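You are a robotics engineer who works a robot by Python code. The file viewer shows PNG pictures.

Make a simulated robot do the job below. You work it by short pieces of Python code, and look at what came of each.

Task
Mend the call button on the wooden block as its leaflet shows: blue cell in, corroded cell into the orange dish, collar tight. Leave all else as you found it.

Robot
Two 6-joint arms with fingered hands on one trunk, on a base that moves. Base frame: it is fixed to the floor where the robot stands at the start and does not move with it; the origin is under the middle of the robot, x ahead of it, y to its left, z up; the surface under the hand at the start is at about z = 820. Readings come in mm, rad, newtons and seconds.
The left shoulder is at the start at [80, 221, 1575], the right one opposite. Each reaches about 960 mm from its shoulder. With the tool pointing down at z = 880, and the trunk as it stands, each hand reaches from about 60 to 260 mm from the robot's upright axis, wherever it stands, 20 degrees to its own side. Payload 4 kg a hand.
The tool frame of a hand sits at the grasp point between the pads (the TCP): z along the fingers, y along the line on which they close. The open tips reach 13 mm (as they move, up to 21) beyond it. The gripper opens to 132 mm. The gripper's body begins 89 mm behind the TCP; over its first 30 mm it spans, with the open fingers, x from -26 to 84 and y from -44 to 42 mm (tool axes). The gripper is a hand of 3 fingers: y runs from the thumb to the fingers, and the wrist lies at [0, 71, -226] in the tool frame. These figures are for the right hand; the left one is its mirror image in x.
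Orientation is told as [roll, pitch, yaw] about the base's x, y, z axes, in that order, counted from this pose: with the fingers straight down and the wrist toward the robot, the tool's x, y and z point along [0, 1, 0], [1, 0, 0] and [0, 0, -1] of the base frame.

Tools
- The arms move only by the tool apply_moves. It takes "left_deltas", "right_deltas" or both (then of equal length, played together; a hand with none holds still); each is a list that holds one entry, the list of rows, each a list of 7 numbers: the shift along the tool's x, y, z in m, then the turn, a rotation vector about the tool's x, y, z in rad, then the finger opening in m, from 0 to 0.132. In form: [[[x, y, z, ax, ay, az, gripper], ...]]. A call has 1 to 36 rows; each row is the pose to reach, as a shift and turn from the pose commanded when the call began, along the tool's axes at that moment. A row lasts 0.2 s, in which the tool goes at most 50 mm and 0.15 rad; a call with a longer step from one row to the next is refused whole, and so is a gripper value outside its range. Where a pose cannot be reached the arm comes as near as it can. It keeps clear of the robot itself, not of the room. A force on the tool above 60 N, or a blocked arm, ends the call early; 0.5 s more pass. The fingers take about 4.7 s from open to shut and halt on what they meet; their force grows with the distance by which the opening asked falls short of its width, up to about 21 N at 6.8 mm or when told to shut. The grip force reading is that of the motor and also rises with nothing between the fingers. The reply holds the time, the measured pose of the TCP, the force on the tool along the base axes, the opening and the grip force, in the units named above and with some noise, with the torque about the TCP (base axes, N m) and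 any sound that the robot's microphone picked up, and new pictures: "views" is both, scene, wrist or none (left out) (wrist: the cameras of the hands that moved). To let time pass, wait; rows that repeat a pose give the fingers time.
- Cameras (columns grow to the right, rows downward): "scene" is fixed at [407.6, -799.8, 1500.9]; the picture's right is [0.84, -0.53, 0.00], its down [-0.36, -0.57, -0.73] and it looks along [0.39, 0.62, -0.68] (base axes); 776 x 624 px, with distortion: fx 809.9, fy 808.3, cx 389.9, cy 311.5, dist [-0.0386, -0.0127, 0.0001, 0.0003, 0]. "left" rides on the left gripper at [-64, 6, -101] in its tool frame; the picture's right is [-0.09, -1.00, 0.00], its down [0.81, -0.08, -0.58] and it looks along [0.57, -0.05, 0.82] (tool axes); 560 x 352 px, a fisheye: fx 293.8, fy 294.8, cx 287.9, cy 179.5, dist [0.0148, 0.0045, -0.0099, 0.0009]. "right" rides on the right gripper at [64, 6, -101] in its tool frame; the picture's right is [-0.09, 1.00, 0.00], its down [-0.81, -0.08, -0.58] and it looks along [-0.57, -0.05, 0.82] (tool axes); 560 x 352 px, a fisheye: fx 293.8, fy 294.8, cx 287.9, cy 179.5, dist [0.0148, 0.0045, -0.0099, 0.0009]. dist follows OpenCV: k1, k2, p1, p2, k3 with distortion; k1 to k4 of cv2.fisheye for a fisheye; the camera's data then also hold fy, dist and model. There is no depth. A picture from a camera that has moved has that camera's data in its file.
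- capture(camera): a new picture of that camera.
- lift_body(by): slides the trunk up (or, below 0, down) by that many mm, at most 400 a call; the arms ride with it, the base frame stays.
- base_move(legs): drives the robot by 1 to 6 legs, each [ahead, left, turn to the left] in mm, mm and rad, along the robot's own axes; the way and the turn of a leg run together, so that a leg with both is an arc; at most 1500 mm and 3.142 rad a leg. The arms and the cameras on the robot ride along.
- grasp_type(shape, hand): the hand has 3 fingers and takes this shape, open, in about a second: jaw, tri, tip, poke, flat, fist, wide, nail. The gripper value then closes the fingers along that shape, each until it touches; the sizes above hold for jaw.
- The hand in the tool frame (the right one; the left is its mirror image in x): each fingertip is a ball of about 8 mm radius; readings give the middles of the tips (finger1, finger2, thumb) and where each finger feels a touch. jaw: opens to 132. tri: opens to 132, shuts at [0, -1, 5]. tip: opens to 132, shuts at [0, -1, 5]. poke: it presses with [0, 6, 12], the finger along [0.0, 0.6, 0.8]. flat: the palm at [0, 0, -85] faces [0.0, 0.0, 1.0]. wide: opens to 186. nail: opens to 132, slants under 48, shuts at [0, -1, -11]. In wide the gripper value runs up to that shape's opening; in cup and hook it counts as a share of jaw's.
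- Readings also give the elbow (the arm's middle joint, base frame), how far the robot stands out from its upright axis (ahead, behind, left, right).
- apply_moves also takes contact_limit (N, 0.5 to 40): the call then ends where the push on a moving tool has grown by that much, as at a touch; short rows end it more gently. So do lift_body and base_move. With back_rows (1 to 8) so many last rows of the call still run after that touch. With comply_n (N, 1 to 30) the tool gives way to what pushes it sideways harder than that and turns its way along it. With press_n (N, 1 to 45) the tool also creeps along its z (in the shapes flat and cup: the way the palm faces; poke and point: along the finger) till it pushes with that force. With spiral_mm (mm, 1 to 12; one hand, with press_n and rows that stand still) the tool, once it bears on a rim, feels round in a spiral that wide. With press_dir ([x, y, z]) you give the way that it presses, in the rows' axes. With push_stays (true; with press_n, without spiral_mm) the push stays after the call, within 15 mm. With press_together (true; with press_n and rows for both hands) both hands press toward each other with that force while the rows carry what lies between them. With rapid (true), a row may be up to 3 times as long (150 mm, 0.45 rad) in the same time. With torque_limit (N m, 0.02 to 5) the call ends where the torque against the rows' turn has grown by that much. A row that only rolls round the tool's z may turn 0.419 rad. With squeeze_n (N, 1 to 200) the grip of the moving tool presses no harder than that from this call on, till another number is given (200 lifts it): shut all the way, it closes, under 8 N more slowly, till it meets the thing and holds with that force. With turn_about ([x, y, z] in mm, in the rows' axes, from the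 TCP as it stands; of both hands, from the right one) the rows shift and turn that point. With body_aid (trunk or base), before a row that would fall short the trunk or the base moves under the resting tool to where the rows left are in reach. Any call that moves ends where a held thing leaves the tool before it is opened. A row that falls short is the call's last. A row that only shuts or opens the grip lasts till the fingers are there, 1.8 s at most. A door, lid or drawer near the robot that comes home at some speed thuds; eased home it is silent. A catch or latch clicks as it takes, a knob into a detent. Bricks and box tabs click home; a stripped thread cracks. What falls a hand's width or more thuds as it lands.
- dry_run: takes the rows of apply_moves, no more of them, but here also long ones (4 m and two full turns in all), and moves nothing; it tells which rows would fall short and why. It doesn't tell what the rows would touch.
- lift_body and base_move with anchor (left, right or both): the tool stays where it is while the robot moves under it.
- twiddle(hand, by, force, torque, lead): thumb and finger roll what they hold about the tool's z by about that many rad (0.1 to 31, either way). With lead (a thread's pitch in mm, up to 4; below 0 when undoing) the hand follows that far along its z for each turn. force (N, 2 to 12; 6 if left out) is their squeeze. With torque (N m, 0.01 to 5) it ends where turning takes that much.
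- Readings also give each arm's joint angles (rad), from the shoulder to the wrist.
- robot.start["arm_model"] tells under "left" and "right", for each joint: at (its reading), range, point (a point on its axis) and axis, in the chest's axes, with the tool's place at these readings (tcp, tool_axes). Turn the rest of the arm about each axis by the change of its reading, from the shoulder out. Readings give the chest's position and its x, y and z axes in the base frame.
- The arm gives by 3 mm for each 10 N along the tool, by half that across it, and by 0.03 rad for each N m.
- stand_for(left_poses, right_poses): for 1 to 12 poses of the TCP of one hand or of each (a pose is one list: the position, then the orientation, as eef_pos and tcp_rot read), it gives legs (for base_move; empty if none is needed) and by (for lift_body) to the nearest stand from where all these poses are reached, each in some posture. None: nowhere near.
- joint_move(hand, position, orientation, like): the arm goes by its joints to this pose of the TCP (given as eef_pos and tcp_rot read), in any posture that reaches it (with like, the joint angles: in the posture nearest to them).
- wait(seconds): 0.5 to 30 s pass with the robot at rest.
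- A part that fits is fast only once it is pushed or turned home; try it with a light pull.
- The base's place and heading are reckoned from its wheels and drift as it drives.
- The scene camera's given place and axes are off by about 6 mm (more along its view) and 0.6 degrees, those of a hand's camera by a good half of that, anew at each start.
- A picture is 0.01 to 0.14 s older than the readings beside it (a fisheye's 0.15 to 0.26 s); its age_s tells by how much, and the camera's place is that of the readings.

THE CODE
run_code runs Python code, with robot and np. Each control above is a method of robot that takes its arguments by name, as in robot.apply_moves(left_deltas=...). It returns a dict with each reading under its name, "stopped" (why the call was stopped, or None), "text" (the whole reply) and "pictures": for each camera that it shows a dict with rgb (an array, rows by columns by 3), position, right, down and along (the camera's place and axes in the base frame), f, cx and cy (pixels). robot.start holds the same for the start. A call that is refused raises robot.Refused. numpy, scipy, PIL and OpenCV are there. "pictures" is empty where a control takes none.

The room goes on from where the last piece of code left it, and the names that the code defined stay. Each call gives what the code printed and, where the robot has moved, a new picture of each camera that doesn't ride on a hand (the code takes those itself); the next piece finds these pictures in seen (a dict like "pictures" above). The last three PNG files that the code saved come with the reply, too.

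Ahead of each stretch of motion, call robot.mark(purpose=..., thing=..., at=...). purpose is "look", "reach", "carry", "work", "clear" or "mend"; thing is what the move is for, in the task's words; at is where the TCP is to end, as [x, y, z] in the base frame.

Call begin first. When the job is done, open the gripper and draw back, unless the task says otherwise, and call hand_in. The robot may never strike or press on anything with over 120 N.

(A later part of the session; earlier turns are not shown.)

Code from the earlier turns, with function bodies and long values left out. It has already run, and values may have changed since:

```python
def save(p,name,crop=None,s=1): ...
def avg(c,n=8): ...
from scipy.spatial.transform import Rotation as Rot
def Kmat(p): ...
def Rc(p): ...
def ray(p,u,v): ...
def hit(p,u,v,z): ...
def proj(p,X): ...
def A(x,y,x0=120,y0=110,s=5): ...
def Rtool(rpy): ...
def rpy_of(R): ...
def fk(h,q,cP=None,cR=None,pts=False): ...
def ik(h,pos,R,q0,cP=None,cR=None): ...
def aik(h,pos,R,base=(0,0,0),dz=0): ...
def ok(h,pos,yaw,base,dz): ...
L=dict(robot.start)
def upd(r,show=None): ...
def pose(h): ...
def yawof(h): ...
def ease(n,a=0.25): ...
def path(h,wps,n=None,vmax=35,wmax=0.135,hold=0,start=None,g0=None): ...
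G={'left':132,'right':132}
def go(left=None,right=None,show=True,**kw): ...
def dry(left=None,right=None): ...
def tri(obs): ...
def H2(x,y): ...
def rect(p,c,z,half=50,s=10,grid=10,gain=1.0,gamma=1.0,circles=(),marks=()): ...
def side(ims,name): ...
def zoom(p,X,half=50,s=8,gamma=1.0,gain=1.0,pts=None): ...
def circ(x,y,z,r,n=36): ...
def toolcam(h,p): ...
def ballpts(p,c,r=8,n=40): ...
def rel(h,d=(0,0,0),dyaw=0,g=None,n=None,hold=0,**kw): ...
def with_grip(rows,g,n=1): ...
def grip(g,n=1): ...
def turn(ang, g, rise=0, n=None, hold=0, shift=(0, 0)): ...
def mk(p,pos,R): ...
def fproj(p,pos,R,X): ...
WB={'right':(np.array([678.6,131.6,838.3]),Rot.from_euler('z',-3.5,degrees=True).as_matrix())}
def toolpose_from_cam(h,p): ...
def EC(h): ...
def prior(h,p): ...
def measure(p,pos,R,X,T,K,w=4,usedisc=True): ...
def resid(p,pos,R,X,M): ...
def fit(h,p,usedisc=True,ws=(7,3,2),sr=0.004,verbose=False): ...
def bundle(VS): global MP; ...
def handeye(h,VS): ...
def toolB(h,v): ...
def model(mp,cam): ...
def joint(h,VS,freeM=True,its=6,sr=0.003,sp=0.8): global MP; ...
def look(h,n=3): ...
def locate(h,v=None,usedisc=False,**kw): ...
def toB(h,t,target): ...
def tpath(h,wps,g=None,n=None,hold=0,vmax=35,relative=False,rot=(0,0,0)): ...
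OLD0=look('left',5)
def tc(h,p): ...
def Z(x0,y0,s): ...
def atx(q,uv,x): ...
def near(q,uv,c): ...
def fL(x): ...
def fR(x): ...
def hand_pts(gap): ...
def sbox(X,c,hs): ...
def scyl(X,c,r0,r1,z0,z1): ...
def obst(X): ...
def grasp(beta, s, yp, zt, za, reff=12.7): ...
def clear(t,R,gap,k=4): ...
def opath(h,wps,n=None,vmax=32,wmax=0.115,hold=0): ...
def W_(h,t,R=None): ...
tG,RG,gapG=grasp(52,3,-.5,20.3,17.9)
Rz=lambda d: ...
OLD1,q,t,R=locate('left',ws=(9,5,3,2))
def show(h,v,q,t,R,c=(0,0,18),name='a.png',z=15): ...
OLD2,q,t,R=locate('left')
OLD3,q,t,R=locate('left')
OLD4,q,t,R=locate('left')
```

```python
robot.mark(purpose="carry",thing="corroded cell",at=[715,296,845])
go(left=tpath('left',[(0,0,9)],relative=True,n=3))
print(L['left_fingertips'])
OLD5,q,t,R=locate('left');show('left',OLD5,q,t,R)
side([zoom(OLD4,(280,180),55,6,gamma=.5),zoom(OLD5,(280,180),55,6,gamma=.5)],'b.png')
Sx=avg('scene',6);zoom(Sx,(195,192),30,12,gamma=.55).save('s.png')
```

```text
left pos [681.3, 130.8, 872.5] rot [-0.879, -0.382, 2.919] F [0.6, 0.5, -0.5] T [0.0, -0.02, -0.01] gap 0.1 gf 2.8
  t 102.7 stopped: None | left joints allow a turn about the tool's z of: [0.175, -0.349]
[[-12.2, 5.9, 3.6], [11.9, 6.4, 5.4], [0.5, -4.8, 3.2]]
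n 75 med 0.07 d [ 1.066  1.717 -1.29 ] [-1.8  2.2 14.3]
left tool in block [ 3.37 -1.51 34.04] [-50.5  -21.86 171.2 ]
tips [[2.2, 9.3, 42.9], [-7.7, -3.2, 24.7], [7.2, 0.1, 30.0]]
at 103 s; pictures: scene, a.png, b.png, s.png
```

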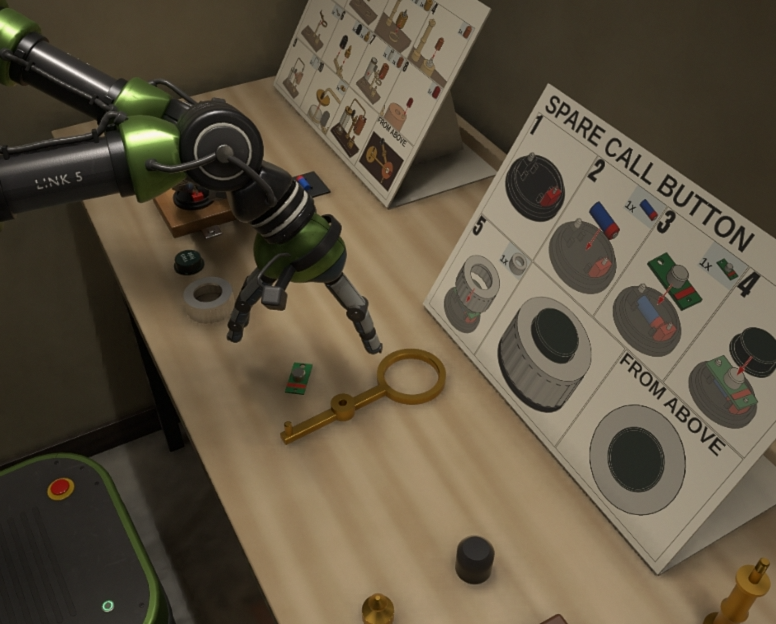

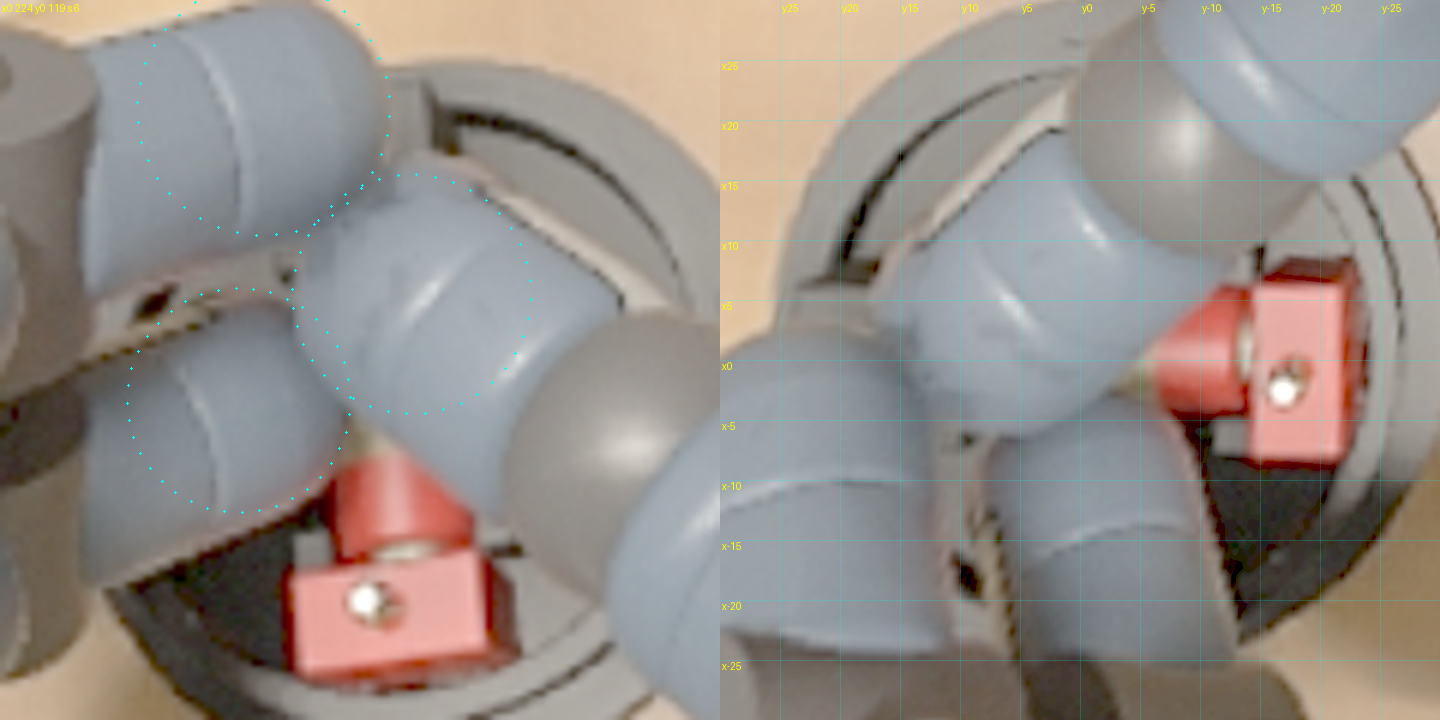

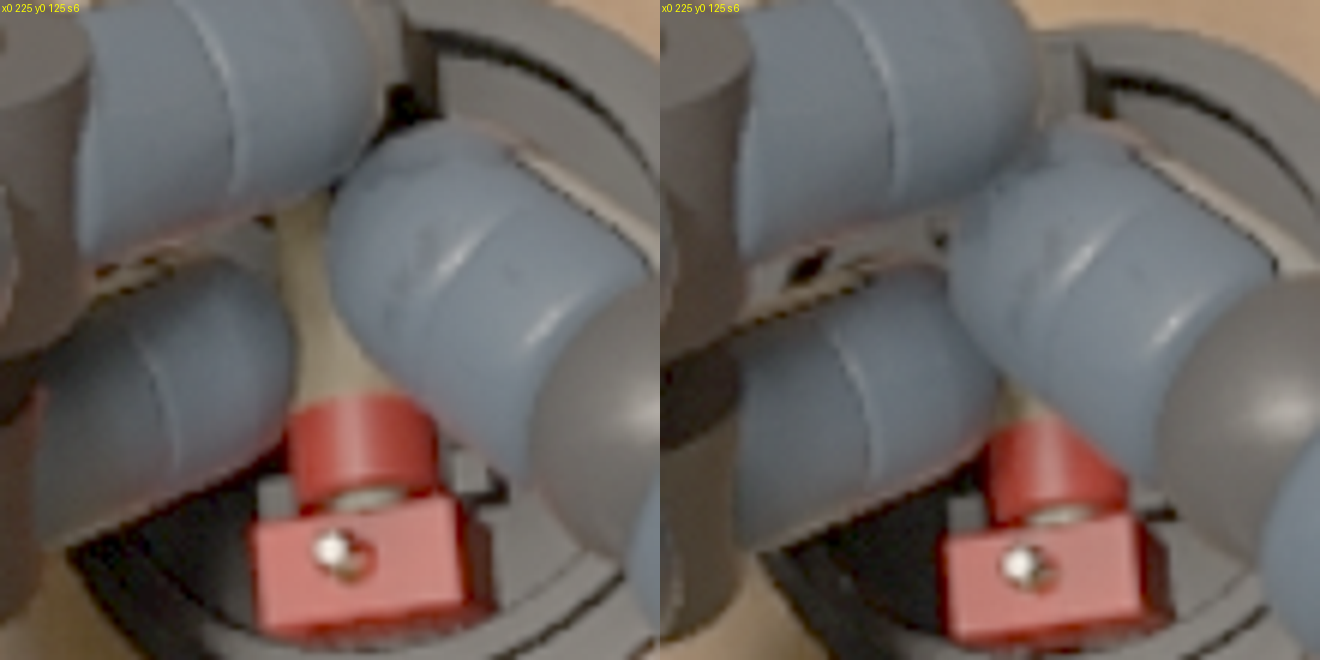

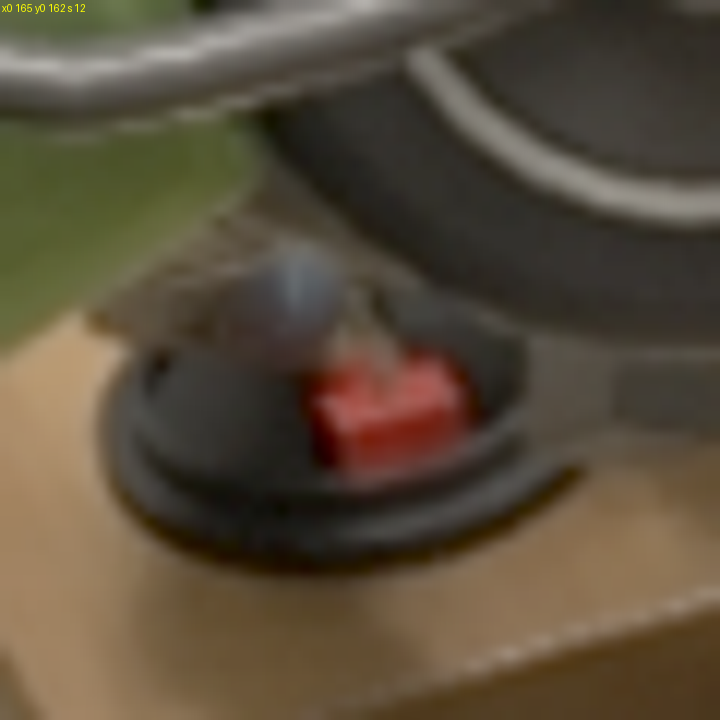

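```python
def hand_pts(gap):
    y=gap/2+8.3; dy=y-18.4; Pn=[];Rn=[];Nm=[]
    def chain(pts,rs,name,x):
        for i in range(len(pts)-1):
            for u in np.linspace(0,1,5)[:-1]:
                a=np.array(pts[i])*(1-u)+np.array(pts[i+1])*u;Pn.append([x,*a]);Rn.append(rs[i]*(1-u)+rs[i+1]*u);Nm.append('%s%d.%d'%(name,i,u*4))
    for x,nm in((12,'A'),(-12,'B')):
        chain([(y-.3,5.2),(32.6+.9*dy,-14),(43.2+.55*dy,-45.5),(33,-95)],[6.8,9,10.5,11],nm,x)
        for sx in(-4.5,0,4.5):
            Pn.append([x+sx,y-1.3,14.5]);Rn.append(.3);Nm.append(nm+'nail');Pn.append([x+sx,y+9.5,2.5]);Rn.append(.3);Nm.append(nm+'back')
    chain([(-y-.3,3.8),(-28.2-.9*dy,-13.3),(-45.5-.55*dy,-45.7),(-33,-95)],[6.8,9,12,12],'T',0)
    for sx in(-5,0,5):
        Pn.append([sx,-y,13.5]);Rn.append(.3);Nm.append('Tnail')
        for k in(0,6,12): Pn.append([sx*1.18,-y-10.2-.48*k,-.4-.877*k]);Rn.append(0);Nm.append('Tback%d'%k)
    return np.array(Pn),np.array(Rn),Nm
t,R=toolB('left',OLD3);print('check at the rim touch',clear(t,R,9,6))
for a in[(52,0,-2,17.5,17.3),(50,0,-2,17.5,17.3),(48,0,-3,17.6,17.4),(50,.5,-3,17.6,17.4),(46,0,-3.5,17.7,17.5)]:
    t,R,gap=grasp(*a,reff=11.75);print(a,round(gap,1),t.round(1),np.degrees(rpy_of(R)).round(1));print('   ',clear(t,R,gap-1,6));print('   ',clear(t,R,4,6))
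```

```text
check at the rim touch [(0.9, 'floor', 'Tnail'), (1.1, 'floor', 'Anail'), (1.6, 'ring', 'Tback0'), (4.3, 'pin', 'Bnail'), (4.5, 'stud', 'A0.0'), (4.8, 'ring', 'A0.0')]
(52, 0, -2, 17.5, 17.3) 1.6 [ 3.6 -2.5 24.1] [-48.8 -28.1 161.7]
    [(-0.1, 'floor', 'Anail'), (0.6, 'floor', 'Tnail'), (0.6, 'pin', 'Bnail'), (1.5, 'stud', 'T0.1'), (1.7, 'ring', 'T0.3'), (2.0, 'post', 'T0.2')]
    [(-0.2, 'floor', 'Tnail'), (0.2, 'pin', 'Bnail'), (0.7, 'floor', 'Anail'), (0.9, 'ring', 'T0.2'), (1.6, 'stud', 'T0.1'), (2.9, 'post', 'T0.2')]
(50, 0, -2, 17.5, 17.3) 1.6 [ 3.6 -2.2 24.2] [-46.7 -27.4 160.7]
    [(-0.3, 'floor', 'Anail'), (0.4, 'floor', 'Tnail'), (0.4, 'pin', 'Bnail'), (1.6, 'stud', 'T0.1'), (2.0, 'post', 'T0.2'), (2.2, 'ring', 'T0.3')]
    [(-0.3, 'floor', 'Tnail'), (-0.1, 'pin', 'Bnail'), (0.5, 'floor', 'Anail'), (1.1, 'ring', 'T0.2'), (1.7, 'stud', 'T0.1'), (2.9, 'stud', 'Anail')]
(48, 0, -3, 17.6, 17.4) 1.5 [ 3.6 -3.  24.3] [-44.5 -26.9 159.7]
    [(-0.3, 'floor', 'Anail'), (0.4, 'floor', 'Tnail'), (0.7, 'pin', 'Bnail'), (1.3, 'stud', 'T0.1'), (1.7, 'post', 'T0.2'), (1.8, 'stud', 'A0.0')]
    [(-0.4, 'floor', 'Tnail'), (0.5, 'floor', 'Anail'), (0.7, 'pin', 'Bnail'), (1.3, 'ring', 'T0.2'), (1.5, 'stud', 'T0.1'), (2.7, 'post', 'T0.2')]
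(50, 0.5, -3, 17.6, 17.4) 1.5 [ 3.6 -3.2 24.2] [-46.6 -27.5 162. ]
    [(-0.2, 'floor', 'Anail'), (0.5, 'floor', 'Tnail'), (0.9, 'pin', 'Bnail'), (1.4, 'stud', 'T0.1'), (1.6, 'stud', 'A0.0'), (1.9, 'post', 'T0.2')]
    [(-0.3, 'floor', 'Tnail'), (0.6, 'floor', 'Anail'), (1.0, 'pin', 'Bnail'), (1.1, 'ring', 'T0.2'), (1.6, 'stud', 'T0.1'), (2.8, 'stud', 'A0.0')]
(46, 0, -3.5, 17.7, 17.5) 1.4 [ 3.6 -3.3 24.3] [-42.4 -26.3 158.6]
    [(-0.3, 'floor', 'Anail'), (0.3, 'floor', 'Tnail'), (0.9, 'pin', 'Bnail'), (1.3, 'stud', 'T0.1'), (1.4, 'stud', 'A0.0'), (1.6, 'post', 'T0.2')]
    [(-0.5, 'floor', 'Tnail'), (0.2, 'pin', 'Bnail'), (0.4, 'floor', 'Anail'), (1.2, 'ring', 'Tback0'), (1.5, 'stud', 'T0.1'), (2.6, 'post', 'T0.2')]
at 103 s; pictures: none, as the robot has not moved
```

```python
def moveB(h,t,R,wps,R1=None,g=None,n=None,hold=0,gfirst=False,vmax=25):
    rot=(0,0,0) if R1 is None else WB[h][1]@Rot.from_matrix(R1@R.T).as_rotvec()
    rows=tpath(h,[toB(h,t,w) for w in wps],relative=True,g=g,n=n,hold=hold,rot=rot,vmax=vmax)
    if gfirst: rows=[r[:6]+[rows[-1][6]] for r in rows]
    return rows
tG,RG,gapG=grasp(52,0.5,-2.5,17.5,17.3,reff=11.75)
t,R=toolB('left',OLD5)
dry(left=moveB('left',t,R,[tG-[0,0,3]],RG,g=4,n=5))
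robot.mark(purpose="mend",thing="corroded cell",at=[683,130,863])
go(left=moveB('left',t,R,[tG+[-.3,0,4]],RG,g=4,n=5,hold=2,gfirst=True),contact_limit=2)
print(L['left_fingertips'],L['left_joint angles'],'target',tG,np.degrees(rpy_of(RG)))
OLD6,q,t,R=locate('left');show('left',OLD6,q,t,R)
```

```text
every row is in reach
left fingertips at the last pose, as now bent (base frame): [[683.0, 141.0, 868.0], [670.0, 130.0, 852.0], [685.0, 131.0, 856.0]]
left pos [682.3, 128.5, 867.9] rot [-0.85, -0.492, 2.777] F [-0.4, -0.3, -0.3] T [0.03, 0.02, -0.01] gap 2.8 gf 0.0
  t 104.3 stopped: None | left_mean force: [0.2, 0.2, 0.18] | right_mean force: [-0.07, 0.16, 0.03] | left joints allow a turn about the tool's z of: [0.0, -0.349]
[[-11.8, 9.9, 4.4], [12.4, 9.5, 5.0], [-0.3, -11.2, 3.6]] [-0.794, 0.443, 0.0, 0.696, -0.787, -1.197, -2.885] target [ 3.561 -2.906 24.14 ] [-48.792 -28.064 163.055]
n 78 med 0.08 d [ 1.116  1.272 -1.582] [-3.7  0.4 14.6]
left tool in block [ 3.01 -2.77 28.89] [-48.8  -28.15 163.16]
tips [[0.6, 9.5, 38.8], [-12.0, -2.8, 22.2], [12.3, -2.6, 21.7]]
at 104 s; pictures: scene, a.png
```

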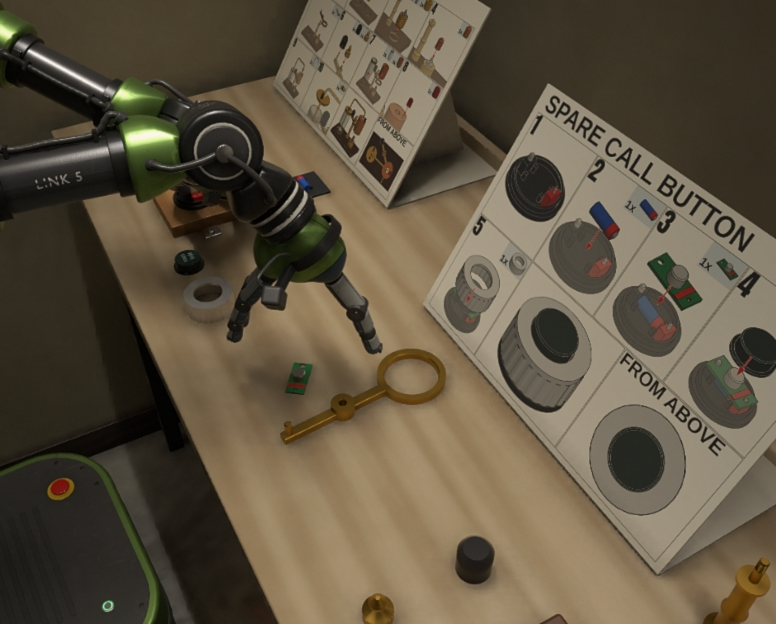

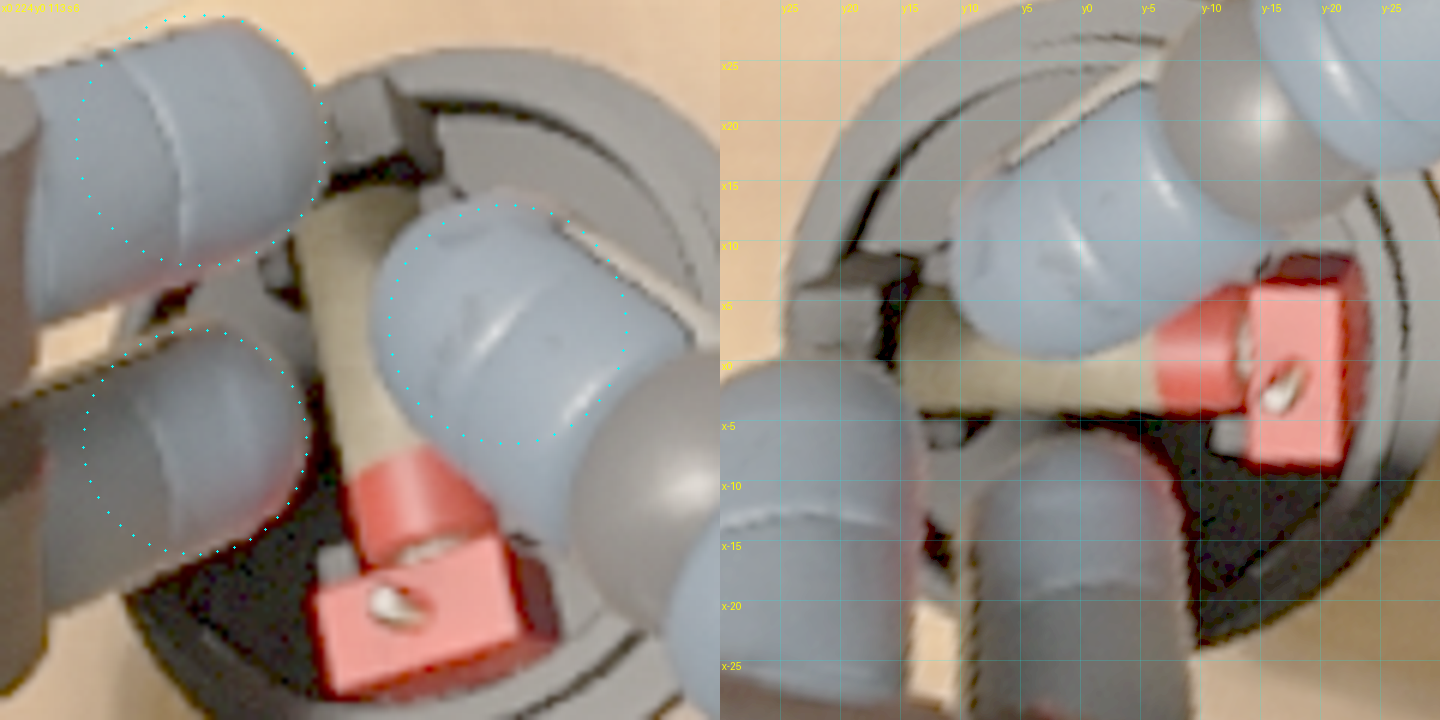

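```python
go(left=moveB('left',t,R,[t+[.6,0,-2],t+[.6,0,-8]],n=8,hold=1),contact_limit=2.5)
OLD7,q,t,R=locate('left');show('left',OLD7,q,t,R)
```

```text
left pos [680.8, 129.7, 864.2] rot [-0.85, -0.492, 2.777] F [-0.7, 0.5, 1.5] T [-0.01, -0.01, 0.01] gap 3.2 gf 0.1
  t 105.9 stopped: stopped in row 5 (left hand): the force on the tool changed by as much as was asked; the commanded pose now lies on the row's line, as far along as the tool got | left_touch: [-, -, [5.3, -20.2, -0.2]] | left joints allow a turn about the tool's z of: [0.0, -0.349] | stopped in row 5 (left hand): the force on the tool changed by as much as was asked; the commanded pose now lies on the row's line, as far along as the tool got
n 75 med 0.07 d [ 0.975  2.346 -1.206] [-1.1 -0.1 13.5]
left tool in block [ 3.13 -2.19 25.7 ] [-48.83 -28.18 163.1 ]
tips [[0.7, 10.1, 35.6], [-11.9, -2.2, 19.1], [12.5, -2.0, 18.5]]
touch [None, None, [17.4, -10.3, 12.8]]
at 106 s; pictures: scene, a.png
```

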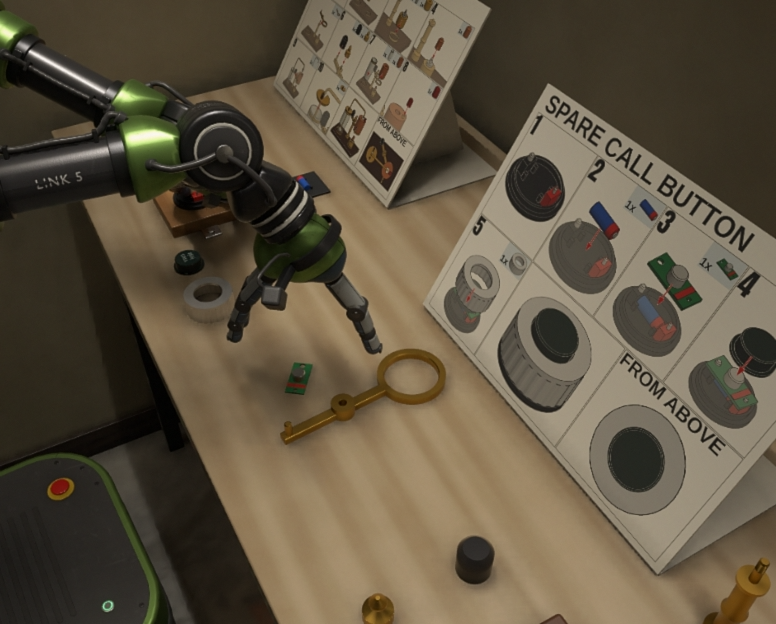

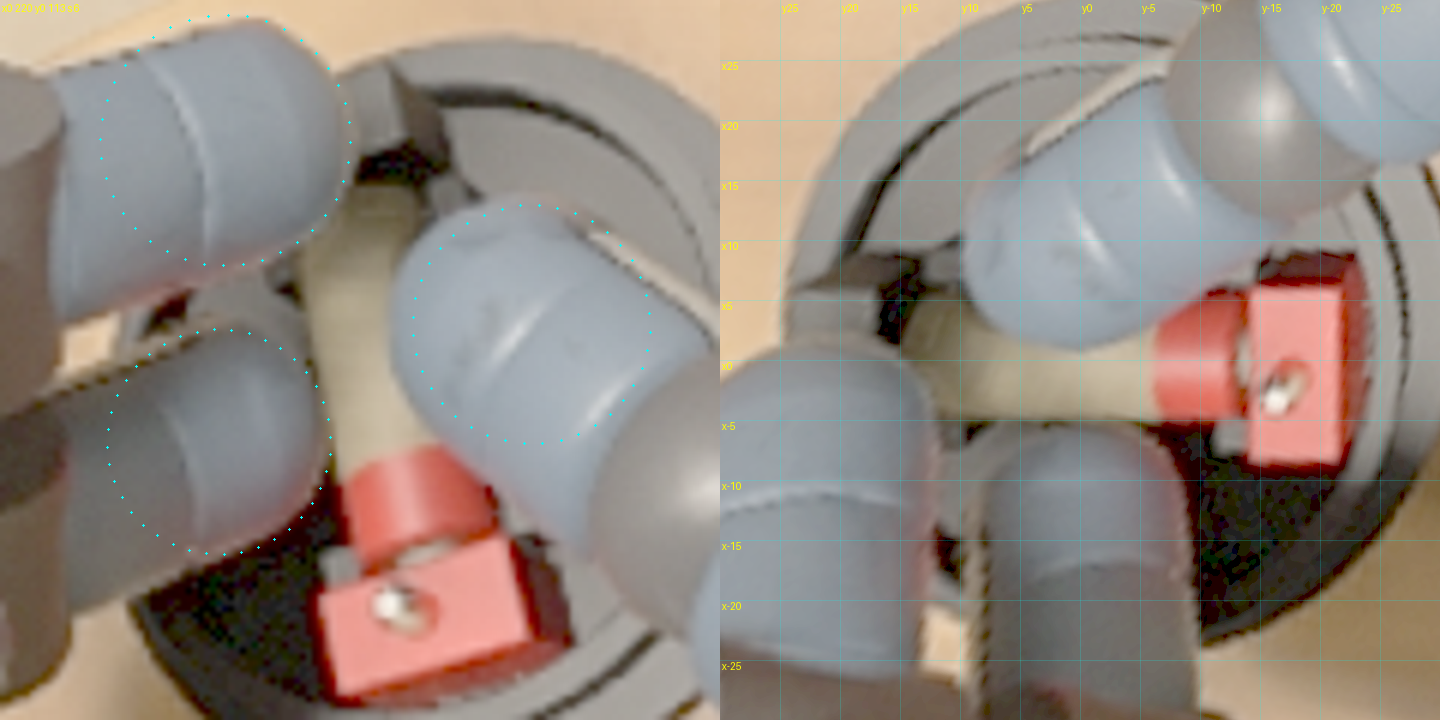

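```python
c=np.array([20,-12,12.5]);dR=Rot.from_euler('y',-3.2,degrees=True).as_matrix()
t1=c+dR@(t-c)+[0.9,-0.2,-0.7];R1=dR@R
print((t1+np.array(L['left_fingertips'])@R1.T).round(1),clear(t1,R1,4,5))
go(left=moveB('left',t,R,[t1],R1,n=4,hold=1),contact_limit=5)
OLD8,q,t,R=locate('left');show('left',OLD8,q,t,R,name='b.png')
go(left=grip(0,1),squeeze_n=6)
print(L['left_fingertips'])
OLD9,q,t,R=locate('left');show('left',OLD9,q,t,R)
```

```text
[[  0.3   9.9  33.8]
 [-11.3  -2.4  16.6]
 [ 13.   -2.2  17.4]] [(-0.3, 'floor', 'Anail'), (0.0, 'floor', 'Tnail'), (0.4, 'pin', 'Bnail'), (1.5, 'ring', 'T0.2'), (2.2, 'stud', 'T0.1')]
left pos [679.9, 129.1, 863.8] rot [-0.869, -0.436, 2.786] F [-0.9, 0.9, 2.9] T [-0.01, -0.02, -0.02] gap 4.6 gf 0.1
  t 107.2 stopped: None | left_touch: [-, -, [6.3, -21.1, -0.9]] | left joints allow a turn about the tool's z of: [0.0, -0.349]
n 78 med 0.08 d [ 2.223  2.636 -1.475] [-5.   8.2 12.4]
left tool in block [ 2.7  -2.43 25.25] [-49.41 -25.45 163.42]
tips [[-0.2, 9.9, 35.0], [-13.0, -1.4, 18.1], [12.4, -2.3, 18.5]]
touch [None, None, [17.9, -11.9, 12.4]]
left pos [680.4, 128.7, 863.9] rot [-0.867, -0.436, 2.787] F [1.5, 0.3, 3.2] T [0.02, -0.05, 0.02] gap 0.0 gf 5.8
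  t 108.3 stopped: None | left_mean force: [0.3, 0.25, 2.23] | left_touch: [-, [9.8, 3.4, 7.6], [3.8, -3.8, 5.9]] | right_mean force: [-0.27, 0.11, 0.01] | left joints allow a turn about the tool's z of: [0.0, -0.349]
[[-11.6, 3.3, 4.2], [11.8, 9.2, 6.9], [-0.4, -6.7, 2.2]]
n 77 med 0.06 d [ 1.435  2.453 -1.761] [-1.7  1.  12.9]
left tool in block [ 3.16 -2.62 24.93] [-49.8  -25.14 163.56]
tips [[5.8, 7.7, 31.9], [-11.0, -0.9, 16.7], [9.1, -2.3, 21.1]]
touch [None, [-5.0, -0.8, 15.2], [4.3, -0.8, 17.2]]
at 108 s; pictures: scene, b.png, a.png
```

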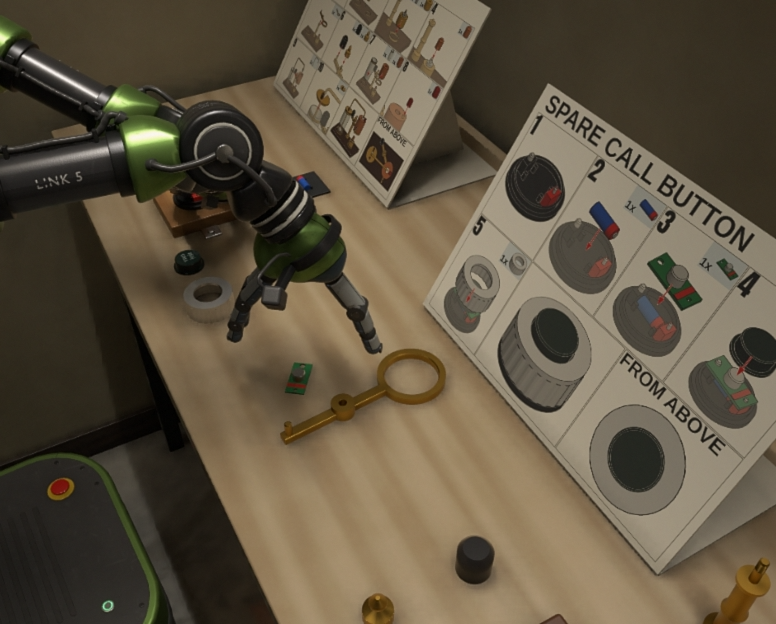

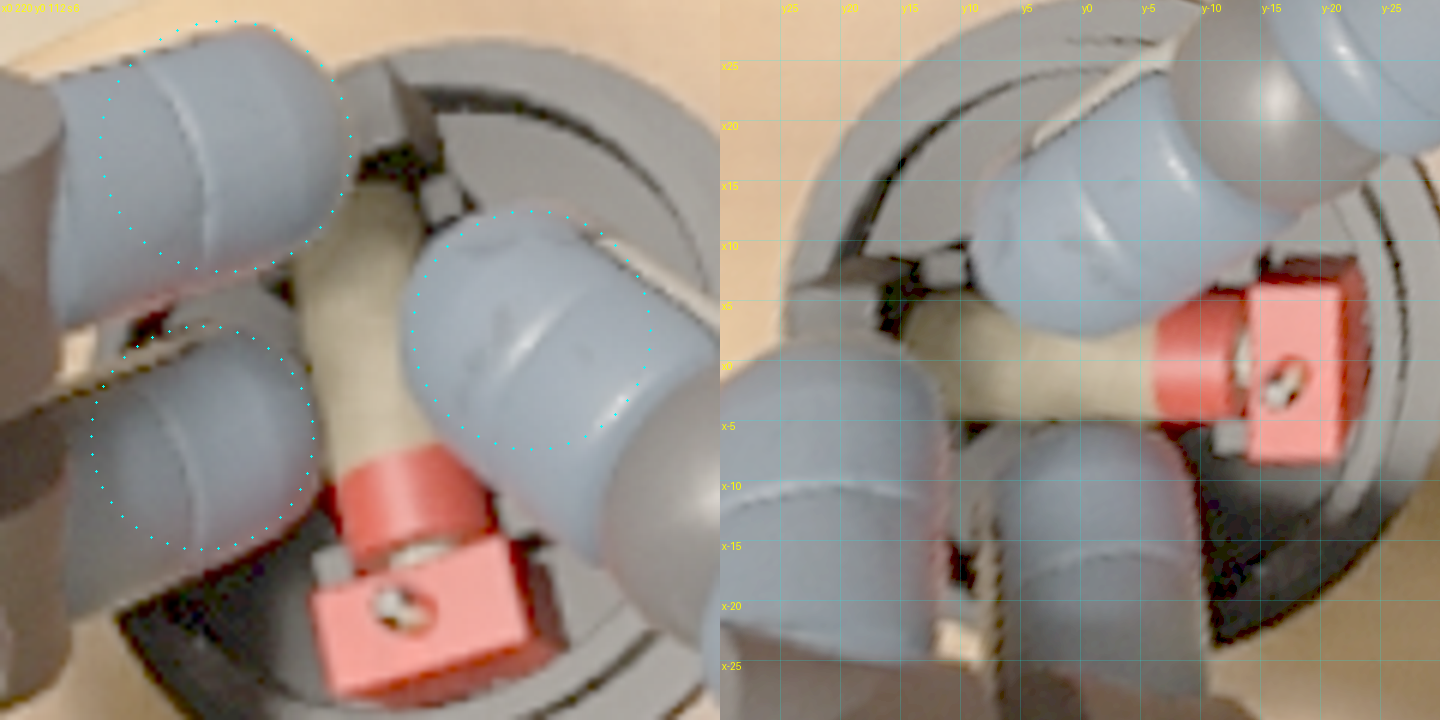

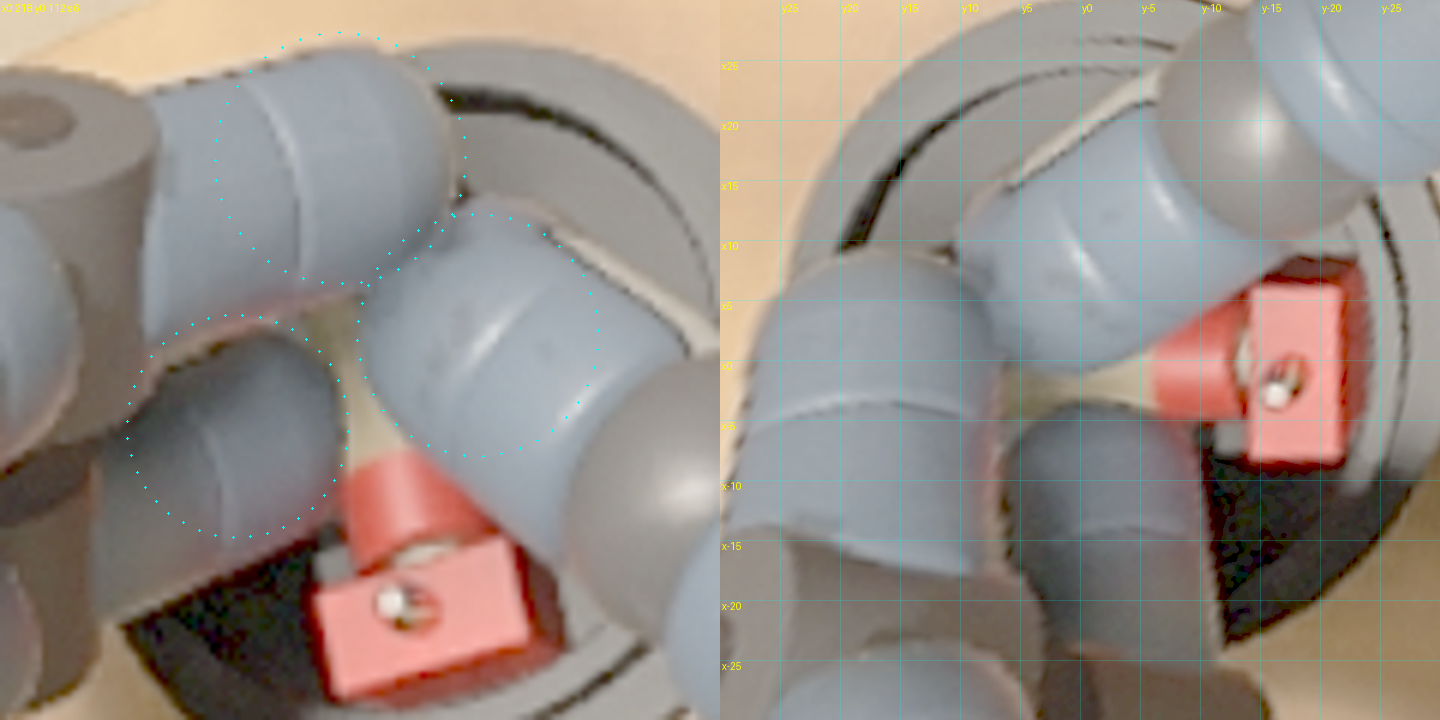

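```python
robot.mark(purpose="carry",thing="corroded cell",at=[715,296,845])
go(left=tpath('left',[(0,0,3.5)],relative=True,n=2))
print(L['left_fingertips'])
OLD10,q,t,R=locate('left');show('left',OLD10,q,t,R)
side([zoom(OLD9,(280,180),55,6,gamma=.5),zoom(OLD10,(280,180),55,6,gamma=.5)],'b.png')
```

```text
left pos [681.1, 128.6, 868.0] rot [-0.867, -0.436, 2.787] F [-0.8, 0.4, 0.8] T [-0.01, 0.03, 0.0] gap 0.0 gf 5.4
  t 109.3 stopped: None | left_touch: [-, [11.8, 0.7, 8.0], -] | left joints allow a turn about the tool's z of: [0.0, -0.349]
[[-12.0, 3.9, 3.9], [11.9, 5.9, 4.8], [0.0, -5.6, 2.4]]
n 76 med 0.08 d [ 0.488  0.832 -0.341] [-2.9  2.1 13.2]
left tool in block [ 3.12 -2.94 28.51] [-49.78 -25.09 163.55]
tips [[5.5, 7.5, 36.2], [-8.1, -3.8, 20.0], [7.9, -2.4, 24.7]]
touch [None, [-3.7, -2.5, 16.0], None]
at 109 s; pictures: scene, a.png, b.png
```

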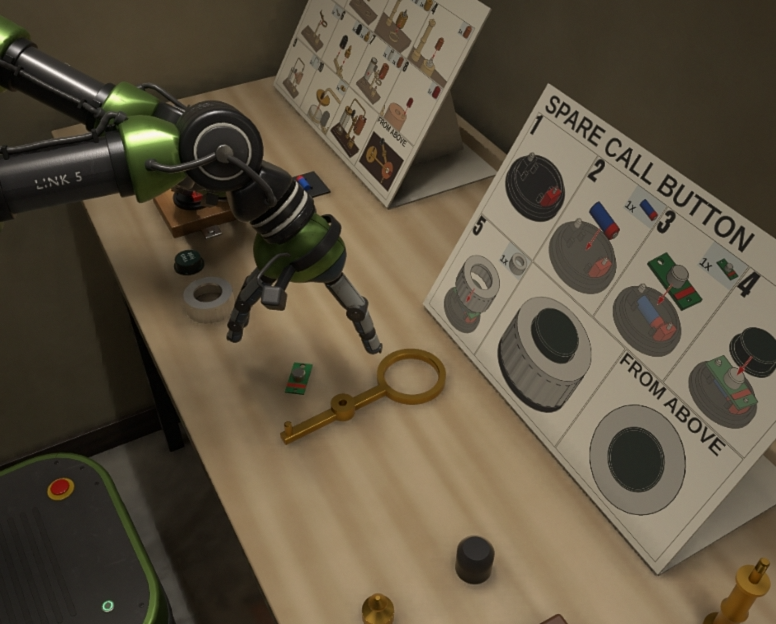

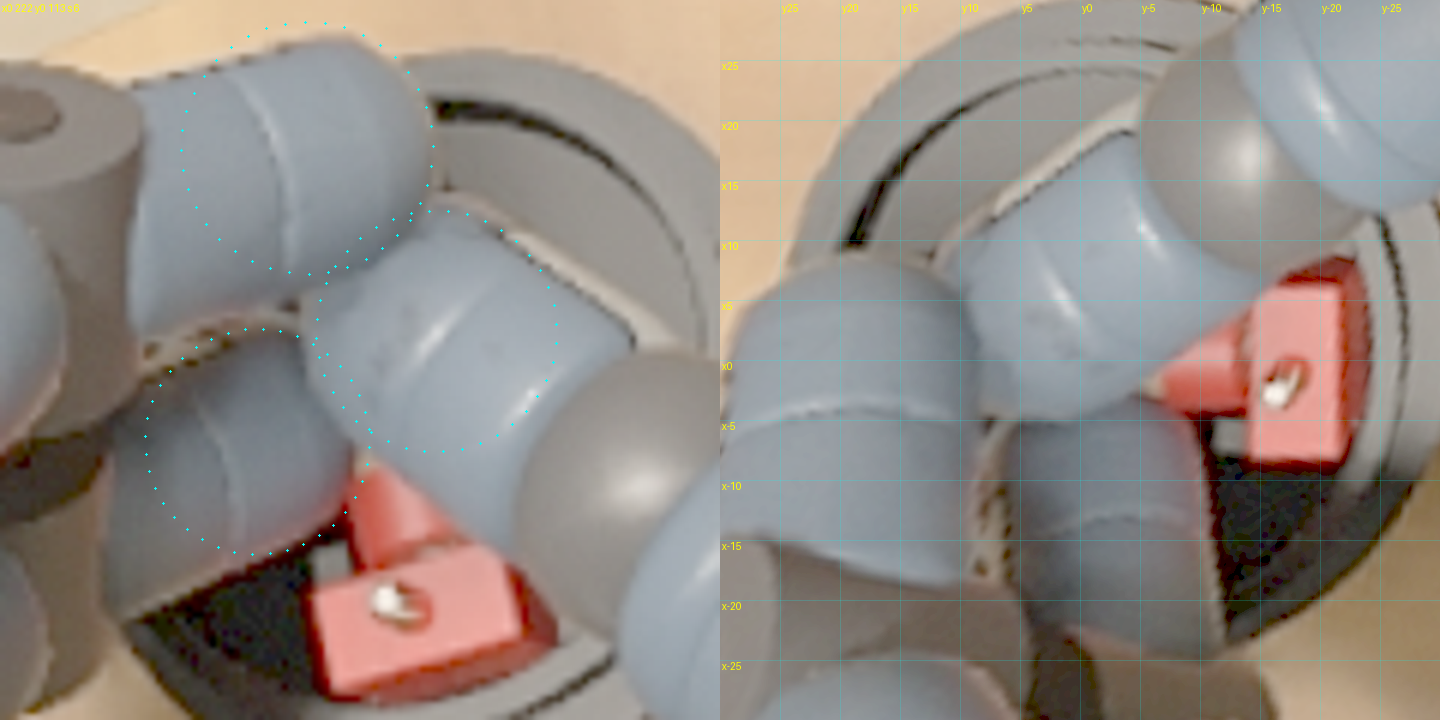

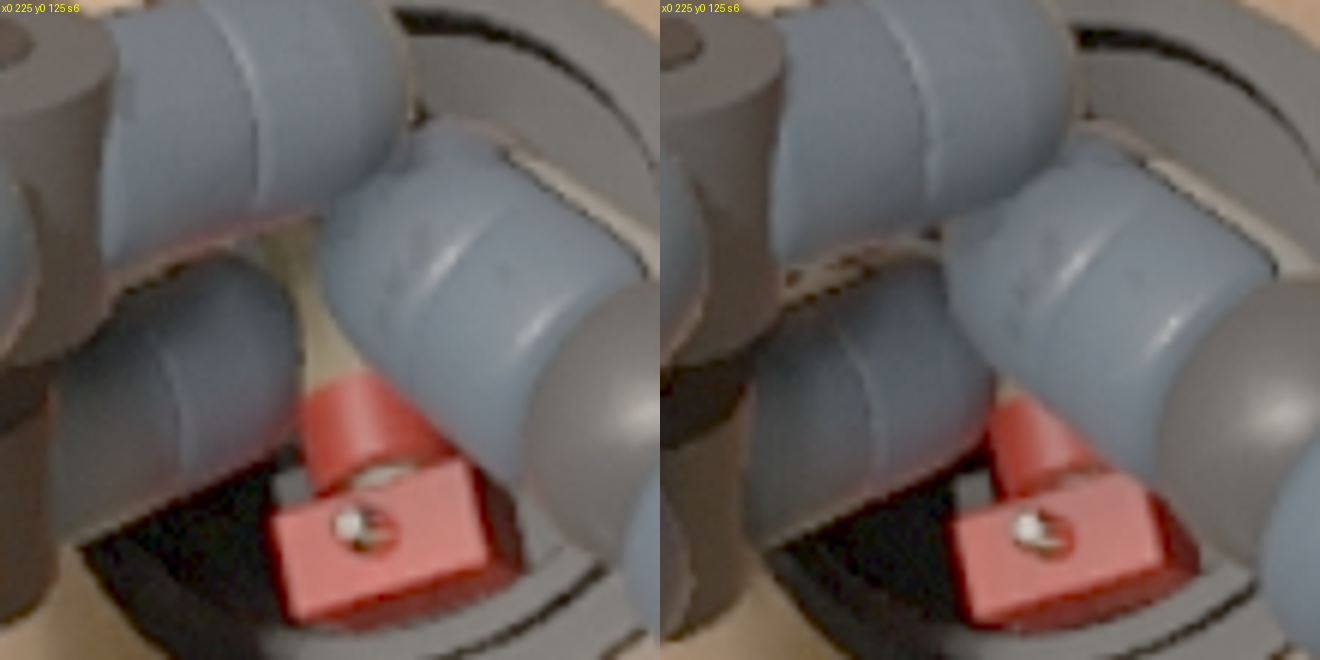

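```python
robot.mark(purpose="mend",thing="corroded cell",at=[681,129,863])
t,R=toolB('left',OLD10)
R1=Rot.from_euler('z',2.5,degrees=True).as_matrix()@Rot.from_euler('y',-2.5,degrees=True).as_matrix()@R
mid=np.array([6,-.3,4.5]);t1=np.array([0.5,-1.8,17.0])-R1@mid
print(t1,(t1+np.array([[-12,9.1,5],[12,9.1,5],[0,-9.8,3.8]])@R1.T).round(1))
go(left=grip(5.5)+moveB('left',t,R,[t1+[0,0,2],t1],R1,g=5.5,n=5,hold=1,gfirst=True),contact_limit=4)
print(L['left_fingertips'])
OLD11,q,t,R=locate('left');show('left',OLD11,q,t,R)
```

```text
[ 3.12  -2.089 24.028] [[ -0.   10.5  33.2]
 [-10.6  -2.6  16.1]
 [ 11.7  -1.2  18. ]]
left pos [681.9, 128.3, 862.4] rot [-0.88, -0.393, 2.83] F [0.0, 0.0, 4.2] T [-0.05, -0.04, 0.0] gap 6.3 gf 0.1
  t 111.5 stopped: None | left_touch: [-, -, [5.3, -20.8, -1.4]] | left joints allow a turn about the tool's z of: [0.175, -0.349]
[[-12.4, 10.4, 5.1], [11.3, 11.6, 5.2], [-0.3, -10.3, 2.9]]
n 77 med 0.08 d [ 1.458  2.333 -0.895] [-2.4  7.   9.7]
left tool in block [ 3.69 -2.47 24.64] [-50.64 -22.82 166.13]
tips [[-0.4, 10.7, 34.5], [-12.0, -1.8, 18.0], [12.9, -2.2, 19.2]]
touch [None, None, [20.0, -11.1, 13.6]]
at 112 s; pictures: scene, a.png
```

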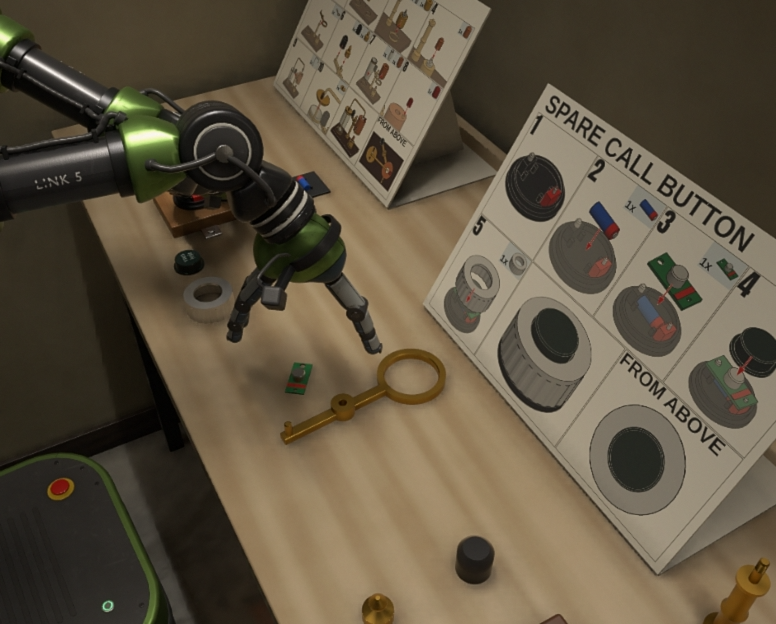

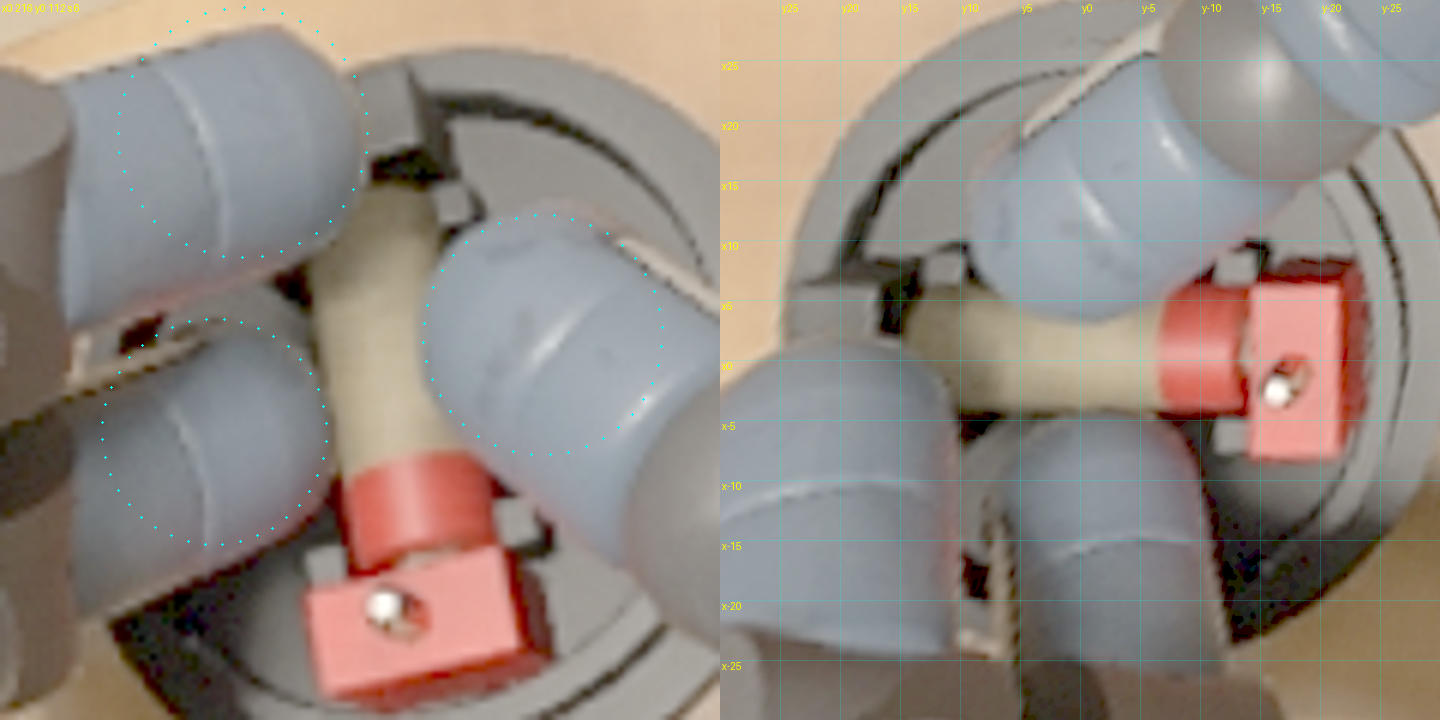

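```python
go(left=grip(2.2,1))
print(L['left_fingertips'])
OLD12,q,t,R=locate('left');show('left',OLD12,q,t,R)
side([zoom(OLD11,(280,180),55,6,gamma=.5),zoom(OLD12,(280,180),55,6,gamma=.5)],'b.png')
q0=mk(OLD0,*OLD0['B']);q1=mk(OLD1,*OLD1['B'])
pts=np.vstack([circ(0,0,12,23.3,60),circ(0,0,8,23.3,60),circ(0,0,12,25.8,60),circ(0,0,6,30,60)])
side([zoom(q0,(0,0,10),60,6,gamma=.4,gain=1.2,pts=pts),zoom(q1,(0,0,10),60,6,gamma=.4,gain=1.1,pts=pts)],'c.png')
```

```text
left pos [681.8, 128.5, 862.4] rot [-0.882, -0.398, 2.832] F [-1.0, 0.1, 4.0] T [0.01, 0.03, 0.0] gap 1.9 gf 6.1
  t 112.6 stopped: None | left_mean force: [-0.48, -0.1, 4.19] | left_touch: [-, [13.1, 6.0, 9.2], [4.0, -2.6, 5.3]] | right_mean force: [-0.08, 0.05, 0.14] | left joints allow a turn about the tool's z of: [0.175, -0.349]
[[-12.1, 5.5, 2.5], [12.6, 10.8, 6.0], [0.8, -5.8, 2.4]]
n 79 med 0.06 d [ 1.444  2.719 -1.338] [-3.6  3.3 14.8]
left tool in block [ 3.74 -2.23 24.39] [-50.65 -22.78 166.25]
tips [[4.0, 7.6, 33.7], [-11.8, -1.9, 16.1], [8.5, -2.0, 20.2]]
touch [None, [-7.9, -0.6, 12.0], [4.0, -0.7, 17.4]]
at 113 s; pictures: scene, a.png, b.png, c.png
```

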